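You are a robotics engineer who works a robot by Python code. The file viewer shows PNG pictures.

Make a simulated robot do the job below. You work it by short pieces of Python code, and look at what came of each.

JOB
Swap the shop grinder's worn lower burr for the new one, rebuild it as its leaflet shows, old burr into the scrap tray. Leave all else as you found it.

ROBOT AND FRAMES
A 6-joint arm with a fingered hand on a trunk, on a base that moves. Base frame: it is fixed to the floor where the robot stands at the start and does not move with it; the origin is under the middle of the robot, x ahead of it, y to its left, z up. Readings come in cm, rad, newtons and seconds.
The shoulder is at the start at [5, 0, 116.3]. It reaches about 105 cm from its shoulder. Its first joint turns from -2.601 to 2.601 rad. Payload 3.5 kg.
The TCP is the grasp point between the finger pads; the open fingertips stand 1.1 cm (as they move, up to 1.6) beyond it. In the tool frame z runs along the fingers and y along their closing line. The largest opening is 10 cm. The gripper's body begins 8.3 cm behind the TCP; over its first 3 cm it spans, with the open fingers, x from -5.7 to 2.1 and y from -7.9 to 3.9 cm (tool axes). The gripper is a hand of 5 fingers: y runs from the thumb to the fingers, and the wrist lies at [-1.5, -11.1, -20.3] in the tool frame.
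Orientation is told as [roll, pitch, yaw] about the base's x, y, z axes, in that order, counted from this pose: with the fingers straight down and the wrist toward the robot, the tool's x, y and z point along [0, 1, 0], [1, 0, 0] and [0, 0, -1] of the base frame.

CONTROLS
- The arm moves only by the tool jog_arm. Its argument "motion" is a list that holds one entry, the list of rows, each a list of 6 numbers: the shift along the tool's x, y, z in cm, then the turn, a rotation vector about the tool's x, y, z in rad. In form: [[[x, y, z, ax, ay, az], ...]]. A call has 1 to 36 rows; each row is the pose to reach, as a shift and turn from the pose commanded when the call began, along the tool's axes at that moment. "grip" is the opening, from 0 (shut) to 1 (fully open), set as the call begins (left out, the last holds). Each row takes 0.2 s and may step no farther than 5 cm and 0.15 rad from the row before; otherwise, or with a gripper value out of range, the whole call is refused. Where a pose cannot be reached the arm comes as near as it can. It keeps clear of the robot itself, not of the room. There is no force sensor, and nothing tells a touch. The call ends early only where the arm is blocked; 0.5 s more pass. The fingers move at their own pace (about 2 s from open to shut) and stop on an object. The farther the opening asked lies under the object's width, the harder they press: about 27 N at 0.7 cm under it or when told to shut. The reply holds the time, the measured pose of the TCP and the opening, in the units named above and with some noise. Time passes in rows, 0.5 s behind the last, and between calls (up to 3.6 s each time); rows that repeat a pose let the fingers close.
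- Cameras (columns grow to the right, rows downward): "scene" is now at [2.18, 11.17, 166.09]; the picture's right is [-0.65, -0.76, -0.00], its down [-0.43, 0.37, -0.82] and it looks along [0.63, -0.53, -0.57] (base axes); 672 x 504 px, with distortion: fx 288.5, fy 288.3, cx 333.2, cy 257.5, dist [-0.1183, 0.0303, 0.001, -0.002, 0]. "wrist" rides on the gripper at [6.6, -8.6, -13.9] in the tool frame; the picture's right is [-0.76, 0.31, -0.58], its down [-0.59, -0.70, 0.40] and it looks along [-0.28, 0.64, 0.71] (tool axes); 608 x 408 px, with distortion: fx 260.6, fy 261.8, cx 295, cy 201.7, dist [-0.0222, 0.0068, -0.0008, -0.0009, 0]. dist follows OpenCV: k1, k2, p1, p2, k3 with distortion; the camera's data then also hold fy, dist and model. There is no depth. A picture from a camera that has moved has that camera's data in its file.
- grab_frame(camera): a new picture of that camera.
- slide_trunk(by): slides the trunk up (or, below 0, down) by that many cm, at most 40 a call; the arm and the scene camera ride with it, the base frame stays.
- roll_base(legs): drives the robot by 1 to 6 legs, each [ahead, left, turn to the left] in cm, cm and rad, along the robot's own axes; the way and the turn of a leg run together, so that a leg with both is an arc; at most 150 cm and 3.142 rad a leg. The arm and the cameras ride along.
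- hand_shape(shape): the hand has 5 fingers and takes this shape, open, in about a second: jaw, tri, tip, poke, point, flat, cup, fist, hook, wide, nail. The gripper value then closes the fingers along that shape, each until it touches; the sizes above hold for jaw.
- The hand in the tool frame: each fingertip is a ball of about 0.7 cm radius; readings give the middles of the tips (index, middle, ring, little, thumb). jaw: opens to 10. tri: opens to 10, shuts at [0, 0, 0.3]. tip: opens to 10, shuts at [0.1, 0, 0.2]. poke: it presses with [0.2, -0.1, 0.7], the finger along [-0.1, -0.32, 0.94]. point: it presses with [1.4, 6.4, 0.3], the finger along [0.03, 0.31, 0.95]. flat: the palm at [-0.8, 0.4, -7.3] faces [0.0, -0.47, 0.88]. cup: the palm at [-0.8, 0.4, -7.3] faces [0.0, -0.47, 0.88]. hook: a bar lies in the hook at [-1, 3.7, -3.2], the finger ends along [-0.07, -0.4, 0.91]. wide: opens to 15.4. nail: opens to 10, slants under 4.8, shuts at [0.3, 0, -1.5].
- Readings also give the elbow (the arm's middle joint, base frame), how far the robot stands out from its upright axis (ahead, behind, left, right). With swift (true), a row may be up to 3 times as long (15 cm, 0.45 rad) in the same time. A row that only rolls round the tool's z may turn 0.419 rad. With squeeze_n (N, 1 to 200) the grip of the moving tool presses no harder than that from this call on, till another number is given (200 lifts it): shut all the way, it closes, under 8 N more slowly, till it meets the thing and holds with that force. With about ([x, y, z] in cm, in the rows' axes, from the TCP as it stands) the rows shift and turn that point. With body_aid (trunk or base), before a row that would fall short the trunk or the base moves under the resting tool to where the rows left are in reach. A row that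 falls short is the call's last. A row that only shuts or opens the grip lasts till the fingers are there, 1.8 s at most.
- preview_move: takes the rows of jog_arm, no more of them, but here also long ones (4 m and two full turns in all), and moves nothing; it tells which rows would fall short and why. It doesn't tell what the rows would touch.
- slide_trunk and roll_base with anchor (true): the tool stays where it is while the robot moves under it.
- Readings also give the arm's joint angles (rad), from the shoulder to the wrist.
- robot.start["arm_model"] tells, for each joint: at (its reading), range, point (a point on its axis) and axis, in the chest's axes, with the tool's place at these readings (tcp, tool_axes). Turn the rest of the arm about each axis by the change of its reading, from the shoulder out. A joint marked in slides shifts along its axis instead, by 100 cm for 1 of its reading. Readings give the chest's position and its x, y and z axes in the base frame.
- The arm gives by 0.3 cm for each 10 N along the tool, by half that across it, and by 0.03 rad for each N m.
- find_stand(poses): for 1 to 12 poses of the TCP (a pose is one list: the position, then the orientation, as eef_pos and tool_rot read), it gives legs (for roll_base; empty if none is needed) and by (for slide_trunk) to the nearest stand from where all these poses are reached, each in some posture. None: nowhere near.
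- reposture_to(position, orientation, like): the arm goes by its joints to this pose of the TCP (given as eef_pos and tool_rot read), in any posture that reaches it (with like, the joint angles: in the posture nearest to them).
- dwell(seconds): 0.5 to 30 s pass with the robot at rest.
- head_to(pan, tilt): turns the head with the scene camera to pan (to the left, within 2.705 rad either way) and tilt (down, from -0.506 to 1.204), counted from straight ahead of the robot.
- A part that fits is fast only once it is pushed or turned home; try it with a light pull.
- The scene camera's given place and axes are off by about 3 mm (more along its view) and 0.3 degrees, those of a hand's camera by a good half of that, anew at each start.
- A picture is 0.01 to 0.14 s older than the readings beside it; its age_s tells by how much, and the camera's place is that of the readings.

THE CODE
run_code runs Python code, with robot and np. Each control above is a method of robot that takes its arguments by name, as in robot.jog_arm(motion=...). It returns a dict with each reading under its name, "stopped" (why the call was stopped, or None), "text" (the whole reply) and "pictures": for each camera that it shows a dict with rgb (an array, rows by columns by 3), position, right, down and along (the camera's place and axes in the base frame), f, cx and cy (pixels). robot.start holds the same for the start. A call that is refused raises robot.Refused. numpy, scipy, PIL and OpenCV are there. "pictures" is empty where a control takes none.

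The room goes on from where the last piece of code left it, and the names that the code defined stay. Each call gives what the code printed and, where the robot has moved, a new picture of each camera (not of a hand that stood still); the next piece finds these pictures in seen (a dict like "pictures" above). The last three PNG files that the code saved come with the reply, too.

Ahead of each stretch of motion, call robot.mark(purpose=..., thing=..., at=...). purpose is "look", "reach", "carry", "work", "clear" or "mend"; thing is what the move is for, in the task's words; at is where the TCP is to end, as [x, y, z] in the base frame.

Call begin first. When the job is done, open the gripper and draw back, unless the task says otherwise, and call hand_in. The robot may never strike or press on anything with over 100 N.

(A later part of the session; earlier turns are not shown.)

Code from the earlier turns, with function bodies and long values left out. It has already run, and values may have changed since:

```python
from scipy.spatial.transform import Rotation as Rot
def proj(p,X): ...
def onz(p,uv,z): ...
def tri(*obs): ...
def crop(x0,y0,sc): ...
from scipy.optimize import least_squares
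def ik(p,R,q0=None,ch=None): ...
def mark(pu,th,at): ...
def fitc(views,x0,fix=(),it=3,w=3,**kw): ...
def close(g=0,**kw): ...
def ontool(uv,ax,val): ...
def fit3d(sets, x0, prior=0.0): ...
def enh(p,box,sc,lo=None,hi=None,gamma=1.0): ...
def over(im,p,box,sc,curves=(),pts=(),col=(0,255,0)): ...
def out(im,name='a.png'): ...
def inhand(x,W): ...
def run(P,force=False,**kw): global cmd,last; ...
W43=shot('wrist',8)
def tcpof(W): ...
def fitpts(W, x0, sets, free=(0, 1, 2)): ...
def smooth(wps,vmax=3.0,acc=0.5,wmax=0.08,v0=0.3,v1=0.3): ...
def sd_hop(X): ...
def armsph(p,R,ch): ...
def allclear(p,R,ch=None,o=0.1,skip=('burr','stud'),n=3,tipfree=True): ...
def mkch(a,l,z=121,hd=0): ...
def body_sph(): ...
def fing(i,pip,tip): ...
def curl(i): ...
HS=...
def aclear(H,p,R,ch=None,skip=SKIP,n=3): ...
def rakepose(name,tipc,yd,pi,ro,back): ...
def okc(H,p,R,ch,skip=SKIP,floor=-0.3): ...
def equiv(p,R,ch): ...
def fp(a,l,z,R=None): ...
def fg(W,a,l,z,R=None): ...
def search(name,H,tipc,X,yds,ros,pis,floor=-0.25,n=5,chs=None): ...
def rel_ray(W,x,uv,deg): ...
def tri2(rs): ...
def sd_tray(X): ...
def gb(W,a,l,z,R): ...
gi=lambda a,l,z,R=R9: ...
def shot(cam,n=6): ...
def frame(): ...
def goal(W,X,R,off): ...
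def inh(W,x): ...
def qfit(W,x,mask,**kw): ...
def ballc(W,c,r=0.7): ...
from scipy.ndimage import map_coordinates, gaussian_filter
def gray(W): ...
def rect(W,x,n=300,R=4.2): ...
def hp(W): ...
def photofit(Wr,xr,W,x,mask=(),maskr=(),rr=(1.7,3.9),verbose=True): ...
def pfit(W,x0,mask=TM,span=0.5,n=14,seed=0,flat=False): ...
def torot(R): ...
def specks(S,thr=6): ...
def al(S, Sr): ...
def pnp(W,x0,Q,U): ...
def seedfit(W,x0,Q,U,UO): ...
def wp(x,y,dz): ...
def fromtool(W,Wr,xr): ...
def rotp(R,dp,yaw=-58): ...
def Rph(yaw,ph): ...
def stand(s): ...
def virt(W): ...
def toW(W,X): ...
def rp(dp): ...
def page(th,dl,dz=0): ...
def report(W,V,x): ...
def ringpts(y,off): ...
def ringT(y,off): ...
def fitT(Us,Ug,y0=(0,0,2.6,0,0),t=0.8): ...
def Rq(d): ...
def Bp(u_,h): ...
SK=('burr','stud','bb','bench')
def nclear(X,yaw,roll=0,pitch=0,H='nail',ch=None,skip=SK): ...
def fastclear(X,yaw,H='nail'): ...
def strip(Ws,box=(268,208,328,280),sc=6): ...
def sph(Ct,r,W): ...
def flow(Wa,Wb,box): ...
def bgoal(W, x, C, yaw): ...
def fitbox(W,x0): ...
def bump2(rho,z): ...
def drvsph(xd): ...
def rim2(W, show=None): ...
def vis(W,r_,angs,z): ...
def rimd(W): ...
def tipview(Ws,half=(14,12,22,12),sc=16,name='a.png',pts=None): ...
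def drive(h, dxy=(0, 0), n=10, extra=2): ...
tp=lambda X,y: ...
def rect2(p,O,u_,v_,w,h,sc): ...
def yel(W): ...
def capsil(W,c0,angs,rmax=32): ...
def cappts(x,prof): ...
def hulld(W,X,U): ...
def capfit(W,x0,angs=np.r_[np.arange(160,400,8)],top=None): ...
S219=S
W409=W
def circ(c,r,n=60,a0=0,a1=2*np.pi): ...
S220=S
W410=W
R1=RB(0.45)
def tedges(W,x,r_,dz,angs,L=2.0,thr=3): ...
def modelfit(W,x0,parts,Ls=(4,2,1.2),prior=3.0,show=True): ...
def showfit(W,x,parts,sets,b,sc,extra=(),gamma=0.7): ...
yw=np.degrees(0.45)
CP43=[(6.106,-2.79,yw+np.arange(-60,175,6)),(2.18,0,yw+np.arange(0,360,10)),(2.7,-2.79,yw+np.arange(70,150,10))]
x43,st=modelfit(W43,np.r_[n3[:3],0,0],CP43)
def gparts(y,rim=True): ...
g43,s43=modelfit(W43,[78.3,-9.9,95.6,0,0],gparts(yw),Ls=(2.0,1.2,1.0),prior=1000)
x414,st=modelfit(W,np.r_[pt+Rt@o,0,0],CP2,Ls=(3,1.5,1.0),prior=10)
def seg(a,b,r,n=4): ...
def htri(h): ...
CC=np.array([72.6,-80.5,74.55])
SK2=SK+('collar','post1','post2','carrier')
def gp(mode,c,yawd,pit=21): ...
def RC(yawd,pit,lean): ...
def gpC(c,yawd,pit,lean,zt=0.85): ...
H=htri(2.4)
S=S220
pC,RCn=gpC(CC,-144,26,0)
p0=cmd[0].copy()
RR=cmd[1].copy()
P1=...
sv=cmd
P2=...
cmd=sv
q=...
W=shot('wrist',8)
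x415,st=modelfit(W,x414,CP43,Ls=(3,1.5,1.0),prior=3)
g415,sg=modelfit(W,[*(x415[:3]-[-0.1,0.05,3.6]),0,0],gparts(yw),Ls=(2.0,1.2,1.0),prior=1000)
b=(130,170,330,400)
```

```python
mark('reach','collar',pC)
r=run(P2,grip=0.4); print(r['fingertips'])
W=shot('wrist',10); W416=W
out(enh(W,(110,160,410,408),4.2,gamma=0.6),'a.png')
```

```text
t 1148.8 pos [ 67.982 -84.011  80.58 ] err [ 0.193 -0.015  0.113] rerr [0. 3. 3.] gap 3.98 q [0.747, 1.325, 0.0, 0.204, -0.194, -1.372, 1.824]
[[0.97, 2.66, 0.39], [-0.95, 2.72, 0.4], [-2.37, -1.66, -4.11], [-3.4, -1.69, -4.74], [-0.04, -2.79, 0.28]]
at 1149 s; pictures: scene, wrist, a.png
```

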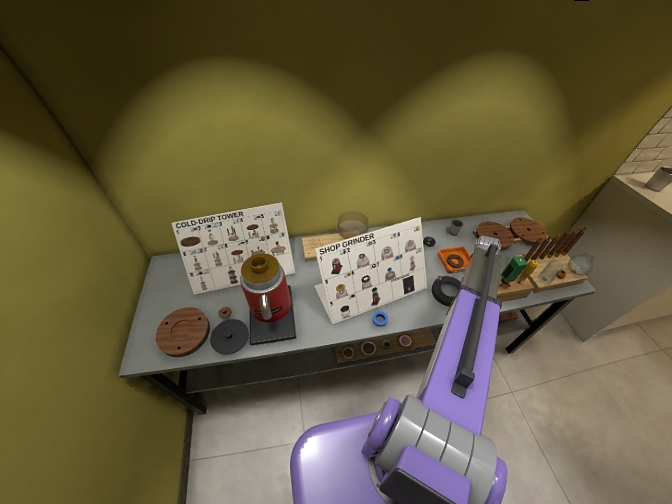

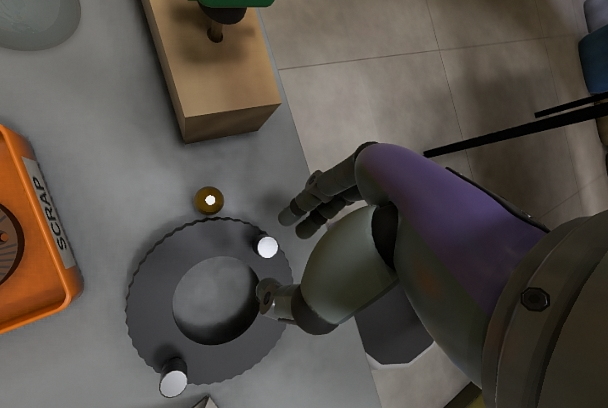

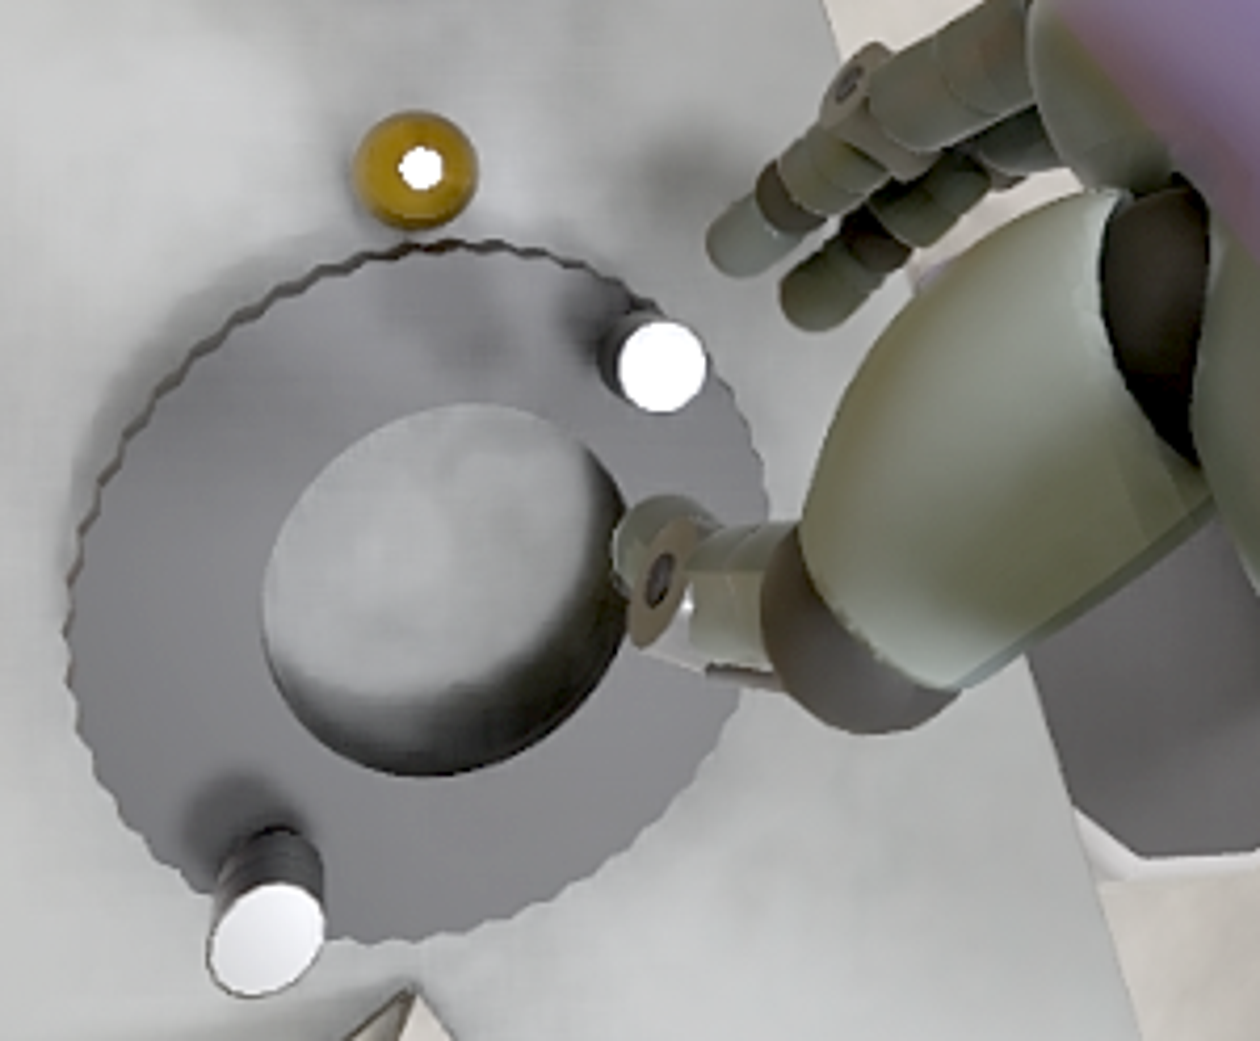

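```python
h=fitc([(W,np.radians(-100),np.radians(150))],[72.6,-80.5,74.55,3.55],fix=(3,),w=5); print('hole',h)
o_=fitc([(W,np.radians(60),np.radians(140)),(W,np.radians(-130),np.radians(-120))],[*h[0][:3],6.65],fix=(0,1,2),w=3); print('outer',o_)
c=crop(110,160,4.2)
for z in (76.6,76.9,77.2,77.5):
    ks=[fitc([(W,)],[*onz(W,c(*u),z),0.87],fix=(2,),w=3)[0] for u in ((661,366),(265,938))]
    print(z,ks[0],ks[1],'mid-c',((ks[0]+ks[1])/2-h[0])[:3],'RP',np.linalg.norm(ks[0][:2]-ks[1][:2])/2,np.degrees(np.arctan2(*(ks[0]-ks[1])[1::-1])))
print(tcpof(W)[0], fitc([(W,np.radians(-100),np.radians(-20))],[*h[0][:2],72,6.7],fix=(0,1,3),w=3))
b=np.array((110,200,310,408))
out(over(enh(W,b,5.4,gamma=0.6),W,b,5.4,[circ(h[0],3.55),circ(h[0],6.7),circ(h[0][:3]-[0,0,2.6],6.7)]),'a.png')
```

```text
hole (array([ 72.59 , -80.704,  74.609,   3.55 ]), 0.78, [19])
outer (array([ 72.59 , -80.704,  74.609,   6.527]), 0.74, [30, 46])
76.6 [ 68.378 -83.987  76.6     0.84 ] [ 77.647 -77.559  76.6     0.844] mid-c [ 0.422 -0.069  1.991] RP 5.639756989794123 -145.25322202130226
76.9 [ 68.452 -84.05   76.9     0.828] [ 77.583 -77.717  76.9     0.831] mid-c [ 0.428 -0.18   2.291] RP 5.556248685028084 -145.25552869720212
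77.2 [ 68.526 -84.114  77.2     0.815] [ 77.52  -77.876  77.2     0.819] mid-c [ 0.433 -0.292  2.591] RP 5.472691611736005 -145.2548803373448
77.5 [ 68.6   -84.178  77.5     0.803] [ 77.457 -78.035  77.5     0.806] mid-c [ 0.438 -0.403  2.891] RP 5.389103338571682 -145.25501705799007
[ 68.031 -84.131  80.639] (array([ 72.59 , -80.704,  70.708,   6.7  ]), 0.68, [23])
Traceback (most recent call last):
  File "code712", line 9, in <module>
    out(over(enh(W,b,5.4,gamma=0.6),W,b,5.4,[circ(h[0],3.55),circ(h[0],6.7),circ(h[0][:3]-[0,0,2.6],6.7)]),'a.png')
                                             ~~~~^^^^^^^^^^^
ValueError: operands could not be broadcast together with shapes (4,) (72,3)
at 1149 s; pictures: none, as the robot has not moved
```

```python
def circ(c,r,n=72,a0=0,a1=2*np.pi):
    t=np.linspace(a0,a1,n); return np.array(c[:3],float)+np.c_[r*np.cos(t),r*np.sin(t),0*t]
hp=[c(*q) for q in[(480,403),(400,418),(320,475),(275,545),(263,610),(290,700),(350,758),(430,776),(520,755),(590,700),(620,655),(585,445)]]
h=fitpts([(W,hp)],[73,-80.8,74.5,3.55],fix=(3,)); print(h)
h=fitc([(W,np.radians(-100),np.radians(150))],h[0],fix=(3,),w=2); print('hole',h)
o_=fitc([(W,np.radians(70),np.radians(140))],[*h[0][:3],6.65],fix=(0,1,2),w=3); print('outer',o_)
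for z in (76.3,76.6,76.9,77.2):
    ks=[fitc([(W,)],[*onz(W,c(*u),z),0.87],fix=(2,),w=3)[0] for u in ((661,366),(265,938))]
    print(z,ks[0],ks[1],'mid-c',((ks[0]+ks[1])/2-h[0])[:3],'RP',np.linalg.norm(ks[0][:2]-ks[1][:2])/2)
b=np.array((110,200,310,408))
out(over(enh(W,b,5.4,gamma=0.6),W,b,5.4,[circ(h[0],3.55),circ(h[0],6.7),circ(h[0][:3]-[0,0,2.6],6.7)]),'a.png')
```

```text
(array([ 72.983, -80.978,  74.577,   3.55 ]), 0.27)
hole (array([ 73.039, -80.935,  74.463,   3.55 ]), 0.32, [60])
outer (array([ 73.039, -80.935,  74.463,   6.556]), 0.39, [58])
76.3 [ 68.304 -83.923  76.3     0.853] [ 77.71  -77.4    76.3     0.856] mid-c [-0.032  0.274  1.837] RP 5.723195441854203
76.6 [ 68.378 -83.987  76.6     0.84 ] [ 77.647 -77.559  76.6     0.844] mid-c [-0.026  0.162  2.137] RP 5.639756989794123
76.9 [ 68.452 -84.05   76.9     0.828] [ 77.583 -77.717  76.9     0.831] mid-c [-0.021  0.051  2.437] RP 5.556248685028084
77.2 [ 68.526 -84.114  77.2     0.815] [ 77.52  -77.876  77.2     0.819] mid-c [-0.016 -0.06   2.737] RP 5.472691611736005
at 1149 s; pictures: a.png
```

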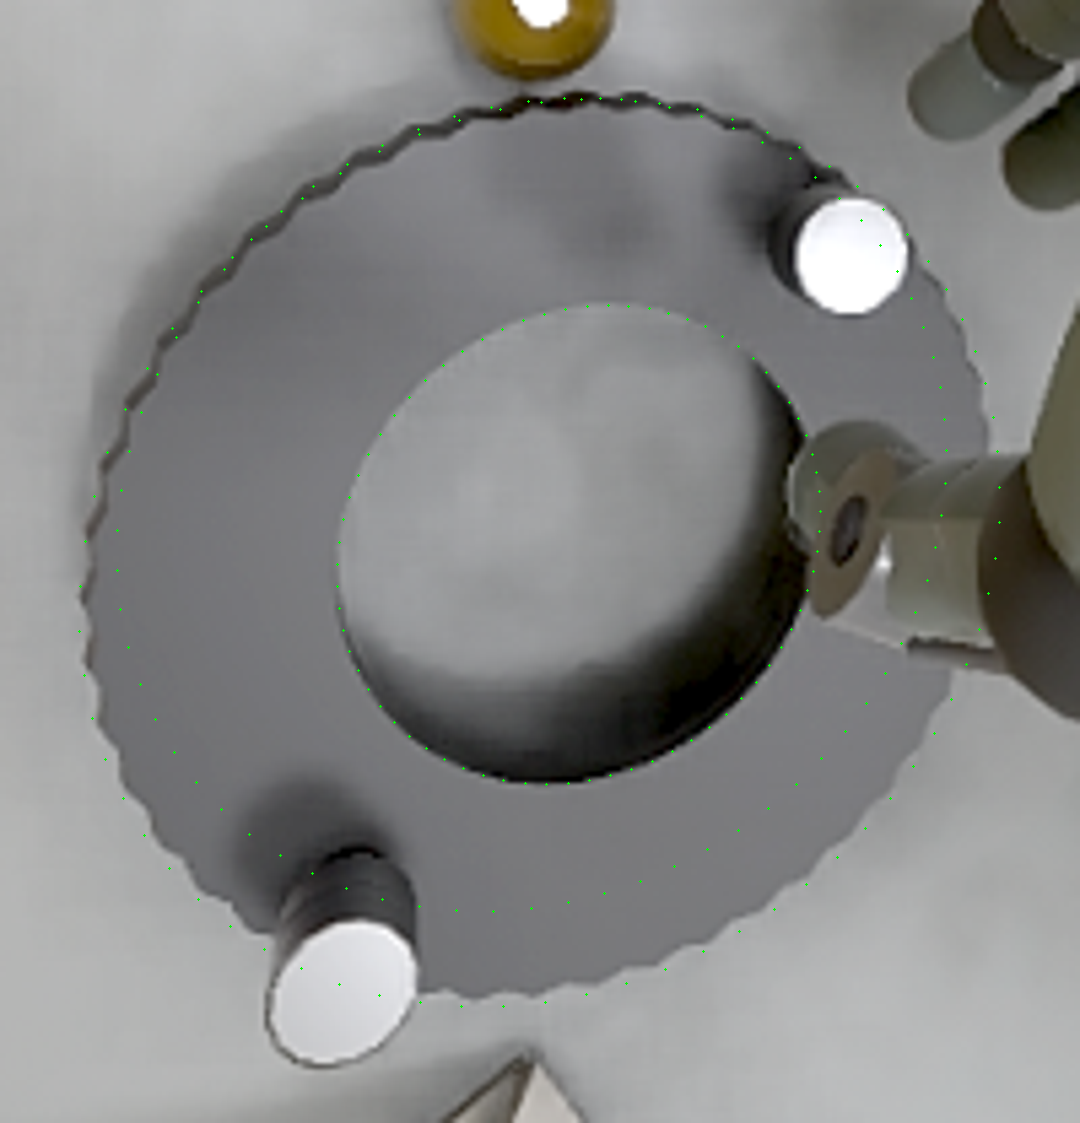

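```python
def knobfit(W,x,ang,r0=0.82):
    M=Rot.from_rotvec([x[3],x[4],0]).as_matrix(); K=x[:3]+M@[5.52*np.cos(ang),5.52*np.sin(ang),2.55]
    y=np.r_[K,x[3:5]]
    for L in (4,2,1.2):
        U=tedges(W,y,r0,0,np.arange(0,360,12),L)
        f=lambda v:np.array([np.hypot(*(onz(W,u,K[2])[:2]-v))-r0 for u in U])*15
        y[:2]=least_squares(f,y[:2],loss='cauchy',f_scale=0.3).x
    return y[:3]
cc=np.array([73.02,-80.95,74.5]); AY=-145.25
pC,RCn=gpC(cc,AY,26,0,zt=0.9)
pg,Rg=goal(W416,pC,RCn,(0,0,0)); print(pg)
r=run(smooth([(pg+[0,0,2.5],Rg),(pg+[0,0,0.9],Rg)],vmax=1.5,acc=0.3,v0=0.4,v1=0.25))
W=shot('wrist',10); W417=W
def colparts(y): return [(3.55,0,y+np.r_[np.arange(55,275,7)]),(6.57,0,y+np.r_[np.arange(195,265,4)])]
x417,st=modelfit(W,np.r_[cc,0,0],colparts(AY),Ls=(5,2,1.2),prior=1000)
k=knobfit(W,x417,np.radians(AY)); pt,Rt=tcpof(W); print('knob',k,'ang',np.degrees(np.arctan2(*(k-x417[:3])[1::-1])),np.hypot(*(k-x417[:3])[:2]),'tool',Rt.T@(k-pt),'TCP-goal',pt-gpC(x417[:3],AY,26,0,zt=0.9)[0])
out(showfit(W,x417,colparts(AY),st,(110,170,350,408),4.6,[circ(k,0.82,30)],gamma=0.6),'a.png')
```

```text
[ 67.892 -84.204  74.794]
t 1150.5 pos [ 68.009 -84.243  75.81 ] err [ 0.117 -0.038  0.116] rerr [2. 1. 2.] gap 3.98 q [0.75, 1.258, 0.0, 0.218, -0.192, -1.309, 1.861]
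fit [ 73.112 -80.924  74.38 ] [-0. -0.] rms 0.33 [32, 6] in hand [ 0.13 -4.86  3.97] [-0.001 -0.442 -0.897]
knob [ 68.567 -84.073  76.93 ] ang -145.29083867229375 5.529108607241394 tool [ 0.13  -1.031 -0.762] TCP-goal [-0.216  0.014  0.944]
at 1151 s; pictures: scene, wrist, a.png
```

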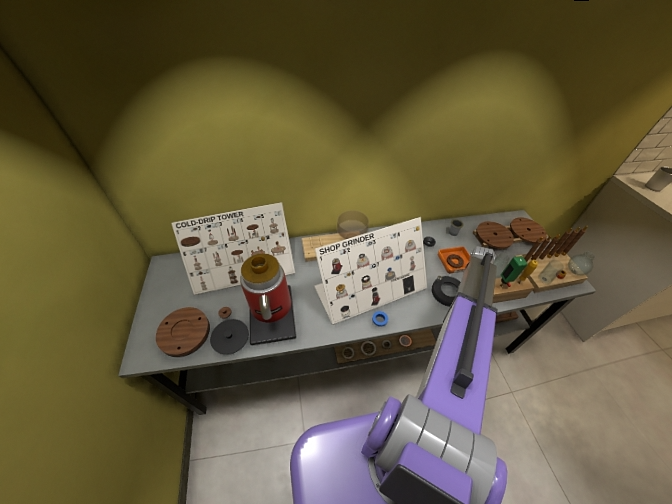

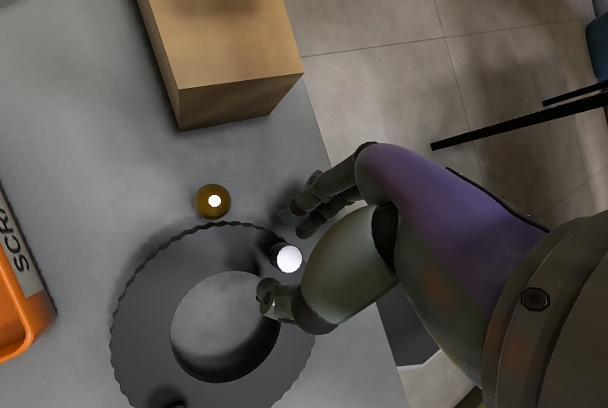

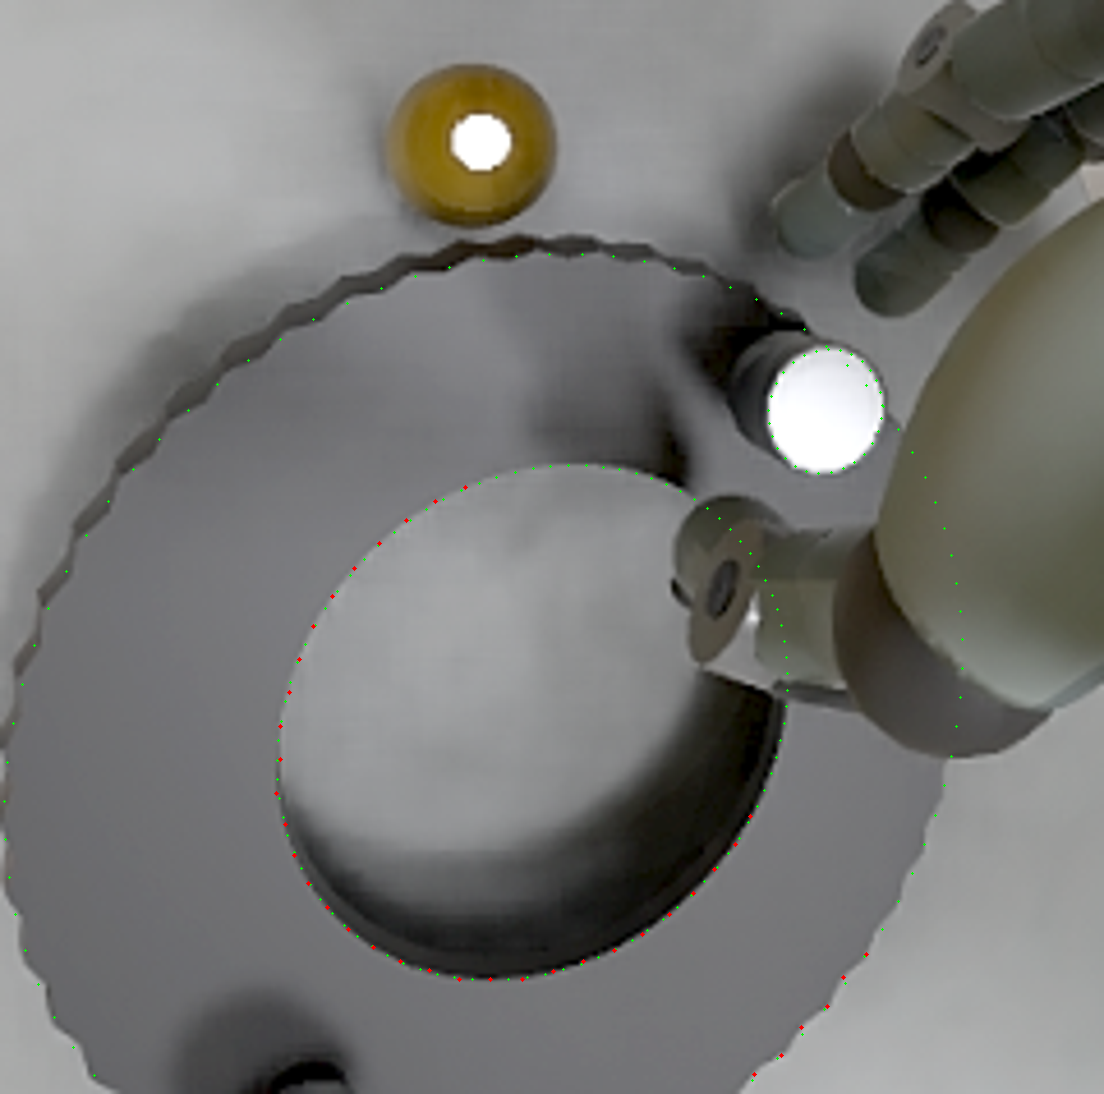

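```python
c=crop(110,170,4.6)
print([ontool(c(736,556),2,z).round(2) for z in (0.3,0.45,0.6)],[ontool(c(893,277),2,z).round(2) for z in (0.45,0.6)],[ontool(c(816,215),2,z).round(2) for z in (0.45,0.6)])
pC,RCn=gpC(x417[:3],AY,26,0,zt=0.9)
pg,Rg=goal(W417,pC,RCn,(0.03,0,0)); print(pg-cmd[0])
r=run([(pg+[0,0,z],Rg) for z in (0.7,0.4,0.15,0)])
r=close(0.168,squeeze_n=14)
W=shot('wrist',10); W418=W
x418,st=modelfit(W,x417,colparts(AY),Ls=(5,2,1.2),prior=3)
k=knobfit(W,x418,np.radians(AY)); pt,Rt=tcpof(W); print('knob',k,'tool',Rt.T@(k-pt))
for t in r['fingertips'][:2]+r['fingertips'][4:]:
    v=pt+Rt@(np.array(t)+[0,0,0.08])-x418[:3]; print(np.hypot(*v[:2]).round(2),v[2].round(2))
out(showfit(W,x418,colparts(AY),st,(110,170,350,408),4.6,[circ(k,0.82,30)],gamma=0.6),'a.png')
```

```text
[array([ 0.08, -2.94,  0.3 ]), array([ 0.01, -2.88,  0.45]), array([-0.06, -2.82,  0.6 ])] [array([-0.73,  2.42,  0.45]), array([-0.81,  2.54,  0.6 ])] [array([0.93, 2.49, 0.45]), array([0.87, 2.6 , 0.6 ])]
[ 0.199  0.01  -0.944]
t 1151.7 pos [ 67.972 -84.118  74.9  ] err [-0.119  0.076  0.15 ] rerr [-1. -0.  2.] gap 3.98 q [0.745, 1.246, 0.0, 0.222, -0.201, -1.295, 1.869]
t 1153.1 pos [ 67.968 -84.14   74.88 ] err [-0.123  0.054  0.13 ] rerr [-4.  2.  1.] gap 1.95 q [0.745, 1.246, 0.0, 0.222, -0.204, -1.295, 1.871]
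tips [[0.84, 1.64, 0.35], [-0.89, 1.54, 0.41], [-2.32, -1.79, -4.66], [-3.22, -1.77, -5.48], [0.1, -1.79, 0.25]]
fit [ 73.094 -81.055  74.728] [ 1.  -1.8] rms 0.23 [32, 4] in hand [ 0.29 -5.3   2.83] [-0.001 -0.4   -0.917]
knob [ 68.401 -84.073  77.076] tool [ 0.113 -1.292 -1.697]
7.32 -0.84
7.28 -0.85
4.26 0.73
at 1153 s; pictures: scene, wrist, a.png
```

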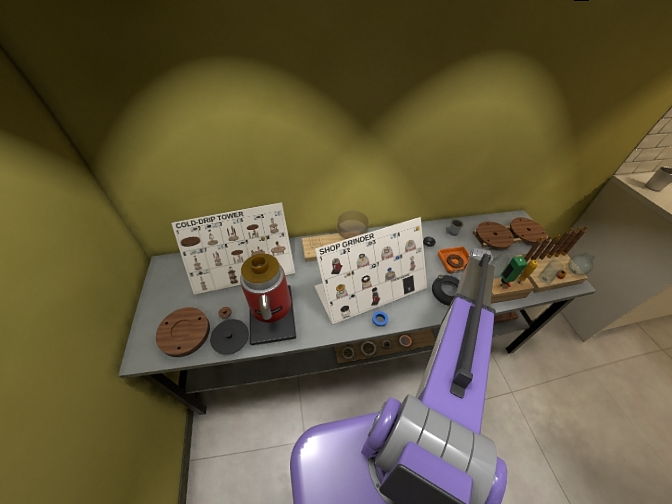

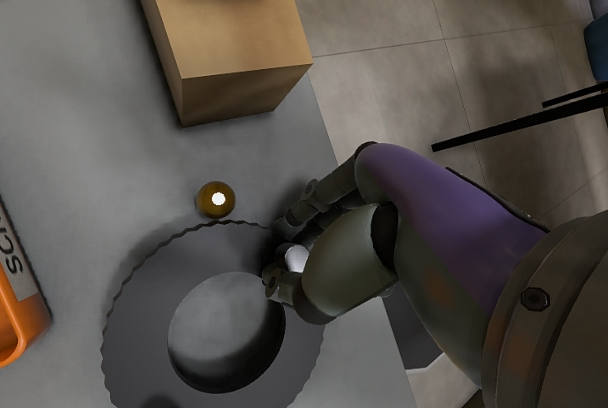

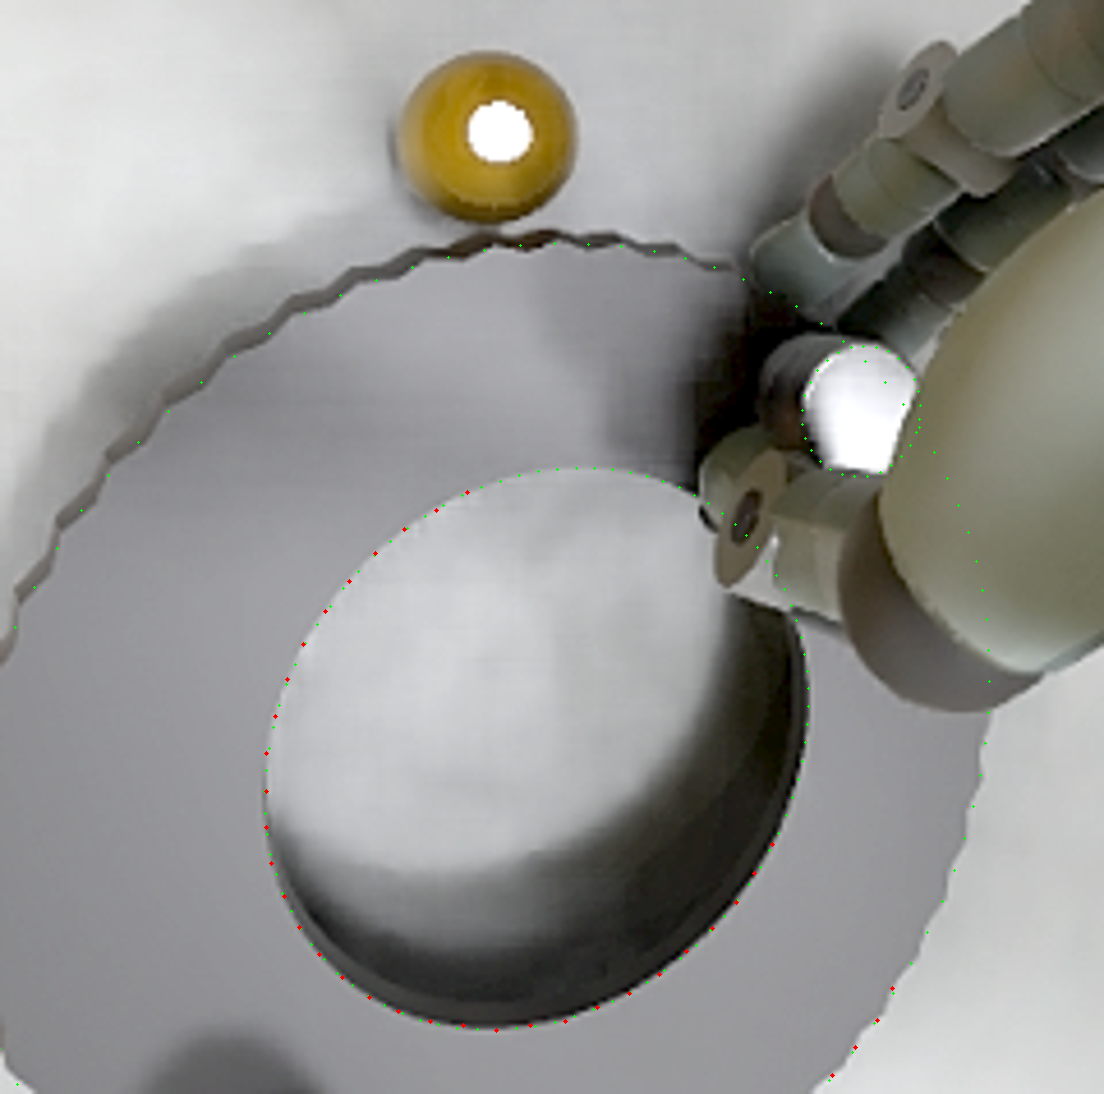

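```python
p0=cmd[0].copy(); RR=cmd[1].copy()
mark('carry','collar',(78.5,-15.6,97.9))
r=run([(p0+[0,0.05*z,z],RR) for z in (0.2,0.5,0.9,1.4,2.0)]); print(r['fingertips'])
def colnow(W,xprev,Wprev,y):
    o,ax=inhand(xprev,Wprev); pt,Rt=tcpof(W); a=Rt@ax
    x,st=modelfit(W,np.r_[pt+Rt@o,-a[1],a[0]],colparts(y)+[(6.57,0,y+np.arange(30,75,3))],Ls=(6,2.5,1.2),prior=2)
    return x,st
W=shot('wrist',10); W419=W
x419,st=colnow(W,x418,W418,AY)
out(np.hstack([enh(W418,(90,190,340,408),3.2,gamma=0.6),showfit(W,x419,colparts(AY),st,(90,190,340,408),3.2,gamma=0.6)]),'a.png')
```

```text
t 1154.5 pos [ 68.142 -84.057  76.72 ] err [ 0.051  0.036 -0.03 ] rerr [-4.  1.  2.] gap 1.98 q [0.744, 1.272, 0.0, 0.215, -0.202, -1.321, 1.868]
[[0.92, 1.51, 0.39], [-0.89, 1.54, 0.41], [-2.41, -1.81, -5.42], [-3.12, -1.62, -6.27], [0.05, -1.68, 0.17]]
fit [ 72.977 -81.126  77.016] [-0.  -4.8] rms 0.4 [30, 3, 10] in hand [ 0.19 -5.39  2.33] [-0.043 -0.37  -0.928]
at 1155 s; pictures: scene, wrist, a.png
```

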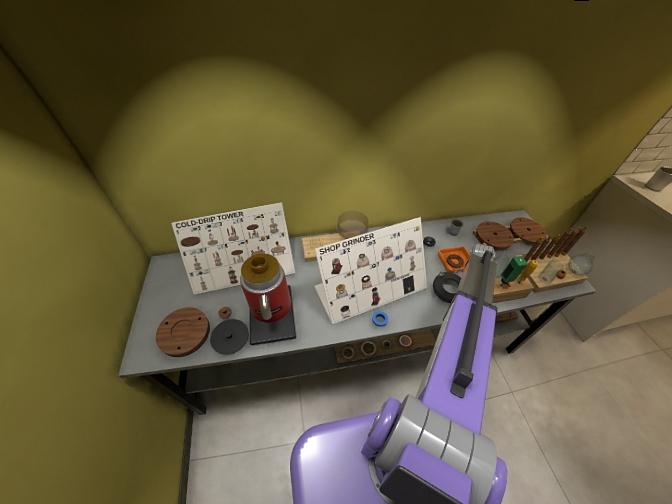

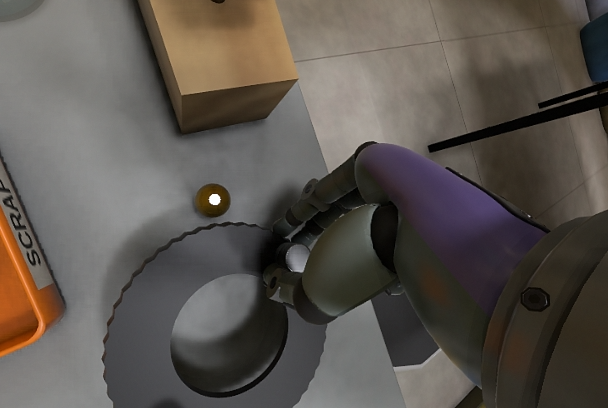

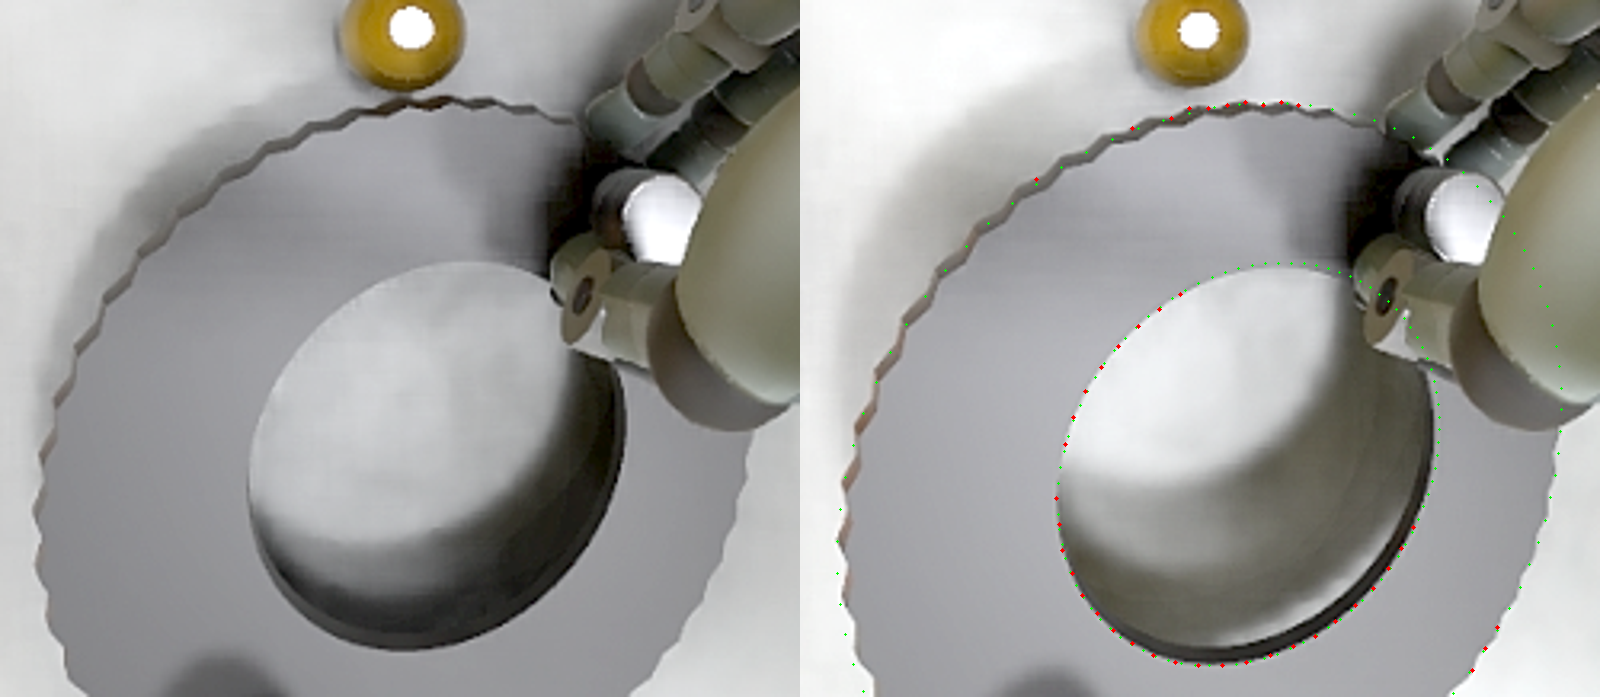

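```python
def colparts2(y): return [(3.55,0,y+np.r_[np.arange(22,280,6)]),(6.56,0,y+np.r_[np.arange(200,262,2.5)])]
def colnow(W,xprev,Wprev,y):
    o,ax=inhand(xprev,Wprev); pt,Rt=tcpof(W); a=Rt@ax
    x,st=modelfit(W,np.r_[pt+Rt@o,-a[1],a[0]],colparts2(y),Ls=(5,2.0,1.2),prior=2)
    M=Rot.from_rotvec([x[3],x[4],0]).as_matrix()
    return x,st
def tipsrel(W,x,tips):
    pt,Rt=tcpof(W); M=Rot.from_rotvec([x[3],x[4],0]).as_matrix()
    return [(lambda v:(round(float(np.hypot(*v[:2])),2),round(float(v[2]),2)))(M.T@(pt+Rt@(np.array(t)+[0,0,0.08])-x[:3])) for t in tips[:2]+tips[4:]]
x418,_=colnow(W418,x418,W418,AY); x419,_=colnow(W419,x419,W419,AY); print(tipsrel(W419,x419,r['fingertips']))
r=run([(p0+[0,0.05*z,z],RR) for z in (2.3,2.7,3.1,3.5,3.9,4.3)]); print(r['fingertips'])
W=shot('wrist',10); W420=W
x420,st=colnow(W,x419,W419,AY); print(tipsrel(W,x420,r['fingertips']))
out(np.hstack([enh(W419,(90,190,340,408),3.2,gamma=0.6),showfit(W,x420,colparts2(AY),st,(90,190,340,408),3.2,gamma=0.6)]),'a.png')
```

```text
fit [ 73.107 -81.061  74.751] [ 0.9 -1.3] rms 0.26 [43, 4] in hand [ 0.31 -5.32  2.81] [ 0.003 -0.408 -0.913]
fit [ 73.046 -80.974  76.713] [ 1.3 -3.4] rms 0.22 [42, 4] in hand [ 0.1  -5.39  2.67] [-0.011 -0.376 -0.927]
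[(7.26, -0.57), (7.31, -0.58), (4.34, 0.85)]
t 1156.2 pos [ 68.046 -83.909  78.9  ] err [-0.045  0.07  -0.15 ] rerr [4. 3. 1.] gap 1.92 q [0.745, 1.302, 0.0, 0.208, -0.195, -1.356, 1.859]
[[0.75, 1.58, 0.35], [-0.89, 1.5, 0.45], [-2.41, -1.81, -5.42], [-3.12, -1.62, -6.27], [0.05, -1.65, 0.15]]
fit [ 73.084 -80.846  79.325] [-1.1  1.8] rms 0.42 [35, 3] in hand [ 0.36 -5.45  2.3 ] [-0.    -0.469 -0.883]
[(7.1, -1.64), (7.08, -1.69), (4.34, 0.05)]
at 1156 s; pictures: scene, wrist, a.png
```

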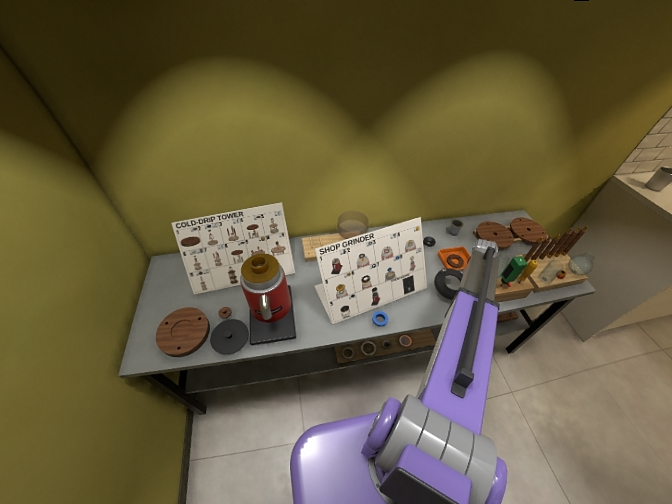

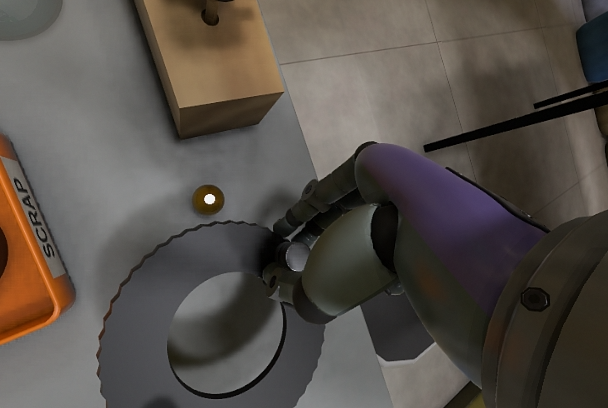

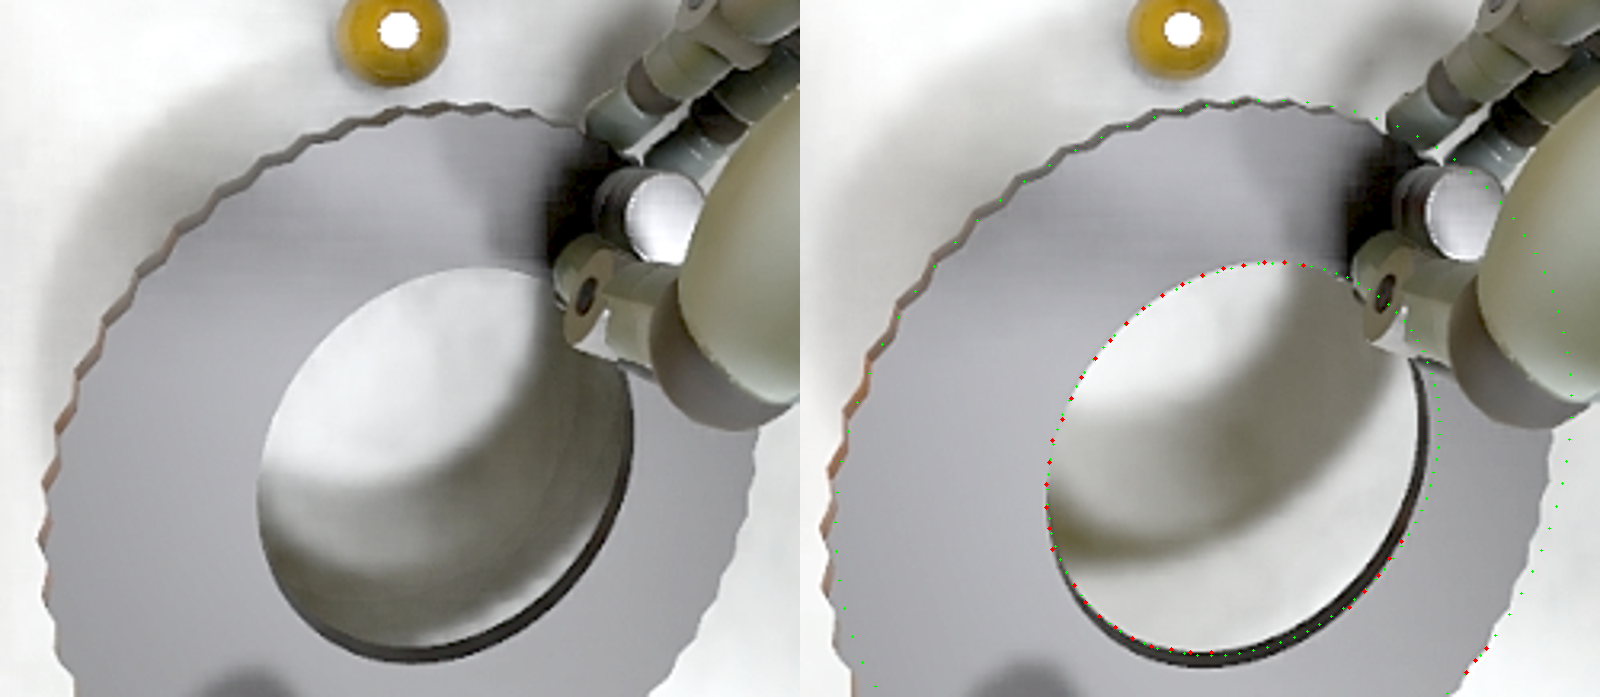

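```python
def fedges(W,x,r_,dz,angs,sgn,L=5,thr=9):
    # walk from the part's own surface (sgn=+1: from outside the circle inward; -1: from inside outward) to the first colour step
    g=gaussian_filter(W['rgb'].astype(float),(0.5,0.5,0)); M=Rot.from_rotvec([x[3],x[4],0]).as_matrix()
    f=lambda rr,a:proj(W,np.array(x[:3])+np.c_[rr*np.cos(a),rr*np.sin(a),0*a+dz]@M.T).reshape(-1,2)
    a=np.radians(np.array(angs,float)); U=f(r_,a); T=f(r_,a+0.01)-U; N=np.c_[T[:,1],-T[:,0]]; N/=np.linalg.norm(N,axis=1)[:,None]
    N*=np.sign(((f(r_*1.02,a)-U)*N).sum(1))[:,None]*-sgn
    t=np.arange(-L,L+.01,.1); o=[]
    for u_,n_ in zip(U,N):
        Q=u_+t[:,None]*n_
        if Q.min()<1 or Q[:,0].max()>g.shape[1]-2 or Q[:,1].max()>g.shape[0]-2: continue
        v=np.stack([map_coordinates(g[...,k],[Q[:,1],Q[:,0]],order=1) for k in range(3)],1)
        m=np.linalg.norm(v[10:]-v[:-10],axis=1); j=np.where(m>thr)[0]
        if len(j)==0 or j[0]==0: continue
        i=j[0]
        while i<len(m)-1 and m[i+1]>=m[i]-1e-6: i+=1
        if i<len(m)-1: o.append(Q[i+5])
    return o
def colfit(W,x0,y,Ls=(8,4,3),show=True):
    x=np.array(x0,float)
    for L in Ls:
        sets=[(W,fedges(W,x,3.55,0,y+np.arange(30,280,5),1,L),3.55,0),(W,fedges(W,x,6.53,0,y+np.r_[np.arange(35,140,3.1),np.arange(205,255,2.1)],-1,L),6.53,0)]
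        x,m=fit3d(sets,x,prior=1)
    o,ax=inhand(x,W)
    if show: print('col',x[:3],np.degrees(x[3:]).round(1),'rms',m,[len(s[1]) for s in sets],'in hand',o.round(2),ax.round(3))
    return x,sets
def colnow(W,xprev,Wprev,y,**k):
    o,ax=inhand(xprev,Wprev); pt,Rt=tcpof(W); a=Rt@ax
    return colfit(W,np.r_[pt+Rt@o,-a[1],a[0]],y,**k)
x417,_=colfit(W417,x417,AY); x418,_=colfit(W418,x418,AY); x419,_=colfit(W419,x419,AY); x420,st=colnow(W420,x419,W419,AY); print(tipsrel(W420,x420,r['fingertips']))
out(showfit(W420,x420,[(3.55,0,0),(6.53,0,0)],st,(90,190,340,408),4.5,gamma=0.6),'a.png')
```

```text
col [ 73.096 -80.96   74.478] [-0.4 -0.6] rms 0.55 [50, 40] in hand [ 0.15 -4.88  3.87] [-0.012 -0.438 -0.899]
col [ 73.098 -81.073  74.781] [ 0.6 -1.7] rms 0.51 [50, 36] in hand [ 0.31 -5.32  2.78] [-0.005 -0.405 -0.914]
col [ 73.046 -80.978  76.716] [ 1.5 -4. ] rms 0.52 [49, 35] in hand [ 0.1  -5.39  2.66] [-0.014 -0.367 -0.93 ]
col [ 73.124 -80.754  79.117] [ 3.4 -4.8] rms 0.5 [47, 34] in hand [ 0.31 -5.44  2.52] [-0.001 -0.341 -0.94 ]
[(7.32, -0.42), (7.3, -0.49), (4.35, 0.87)]
at 1156 s; pictures: a.png
```

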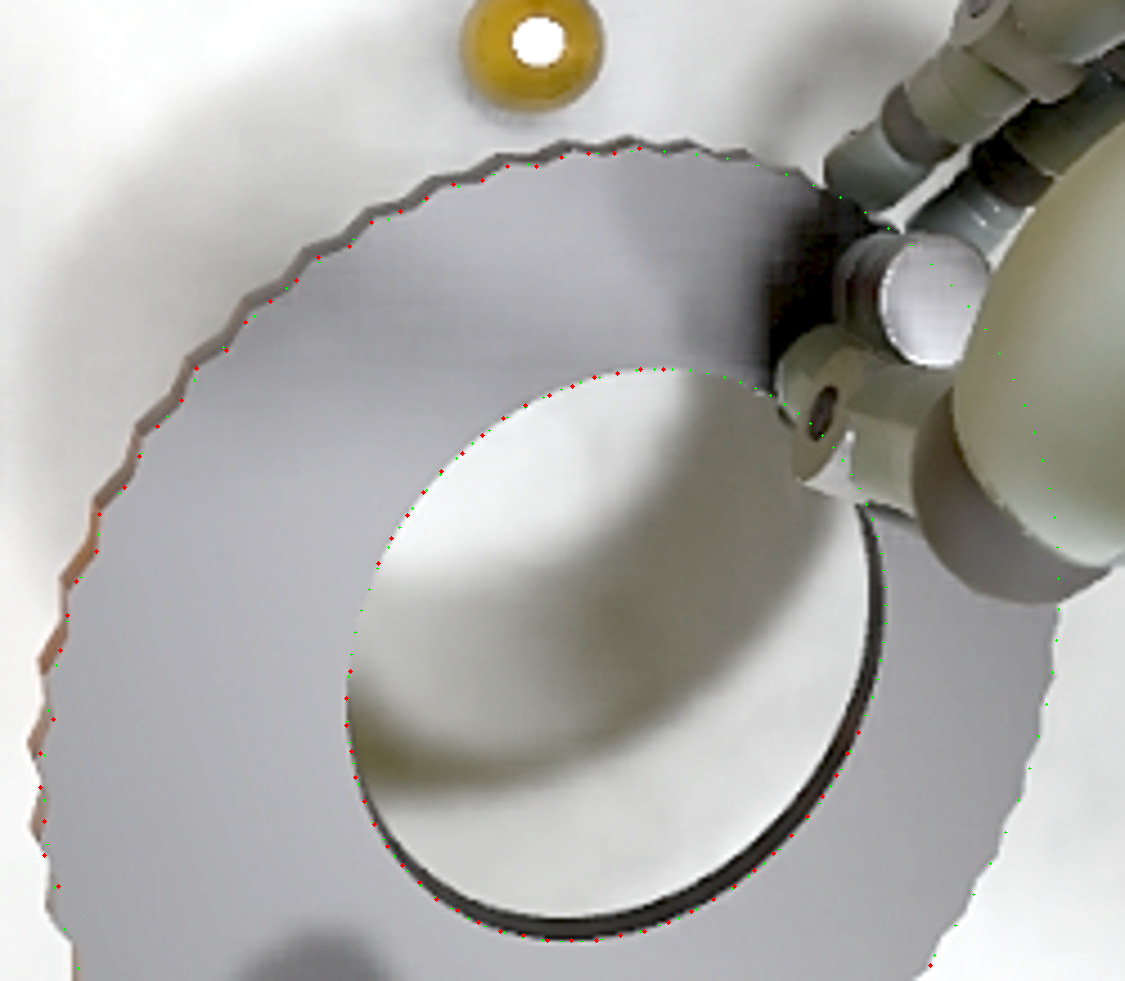

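```python
r=run([(p0+[0,0.05*z,z],RR) for z in (4.5,4.7,4.9,5.1,5.3,5.5)],squeeze_n=7); print(r['fingertips'])
W=shot('wrist',10); W421=W
x421,st=colnow(W,x420,W420,AY); print(tipsrel(W,x421,r['fingertips']))
out(np.hstack([enh(W420,(90,190,340,408),3.2,gamma=0.6),showfit(W,x421,[(3.55,0,0),(6.53,0,0)],st,(90,190,340,408),3.2,gamma=0.6)]),'a.png')
```

```text
t 1157.9 pos [ 68.208 -83.965  80.17 ] err [ 0.117 -0.046 -0.08 ] rerr [4. 3. 1.] gap 2.01 q [0.744, 1.321, 0.0, 0.206, -0.195, -1.375, 1.855]
[[0.75, 1.58, 0.35], [-0.75, 1.48, 0.4], [-2.41, -1.81, -5.42], [-3.12, -1.62, -6.27], [0.06, -1.76, 0.29]]
col [ 73.12  -80.724  80.102] [ 0.9 -3.8] rms 0.5 [47, 36] in hand [ 0.18 -5.35  2.79] [-0.026 -0.379 -0.925]
[(7.33, -0.46), (7.26, -0.43), (4.24, 0.88)]
at 1158 s; pictures: scene, wrist, a.png
```

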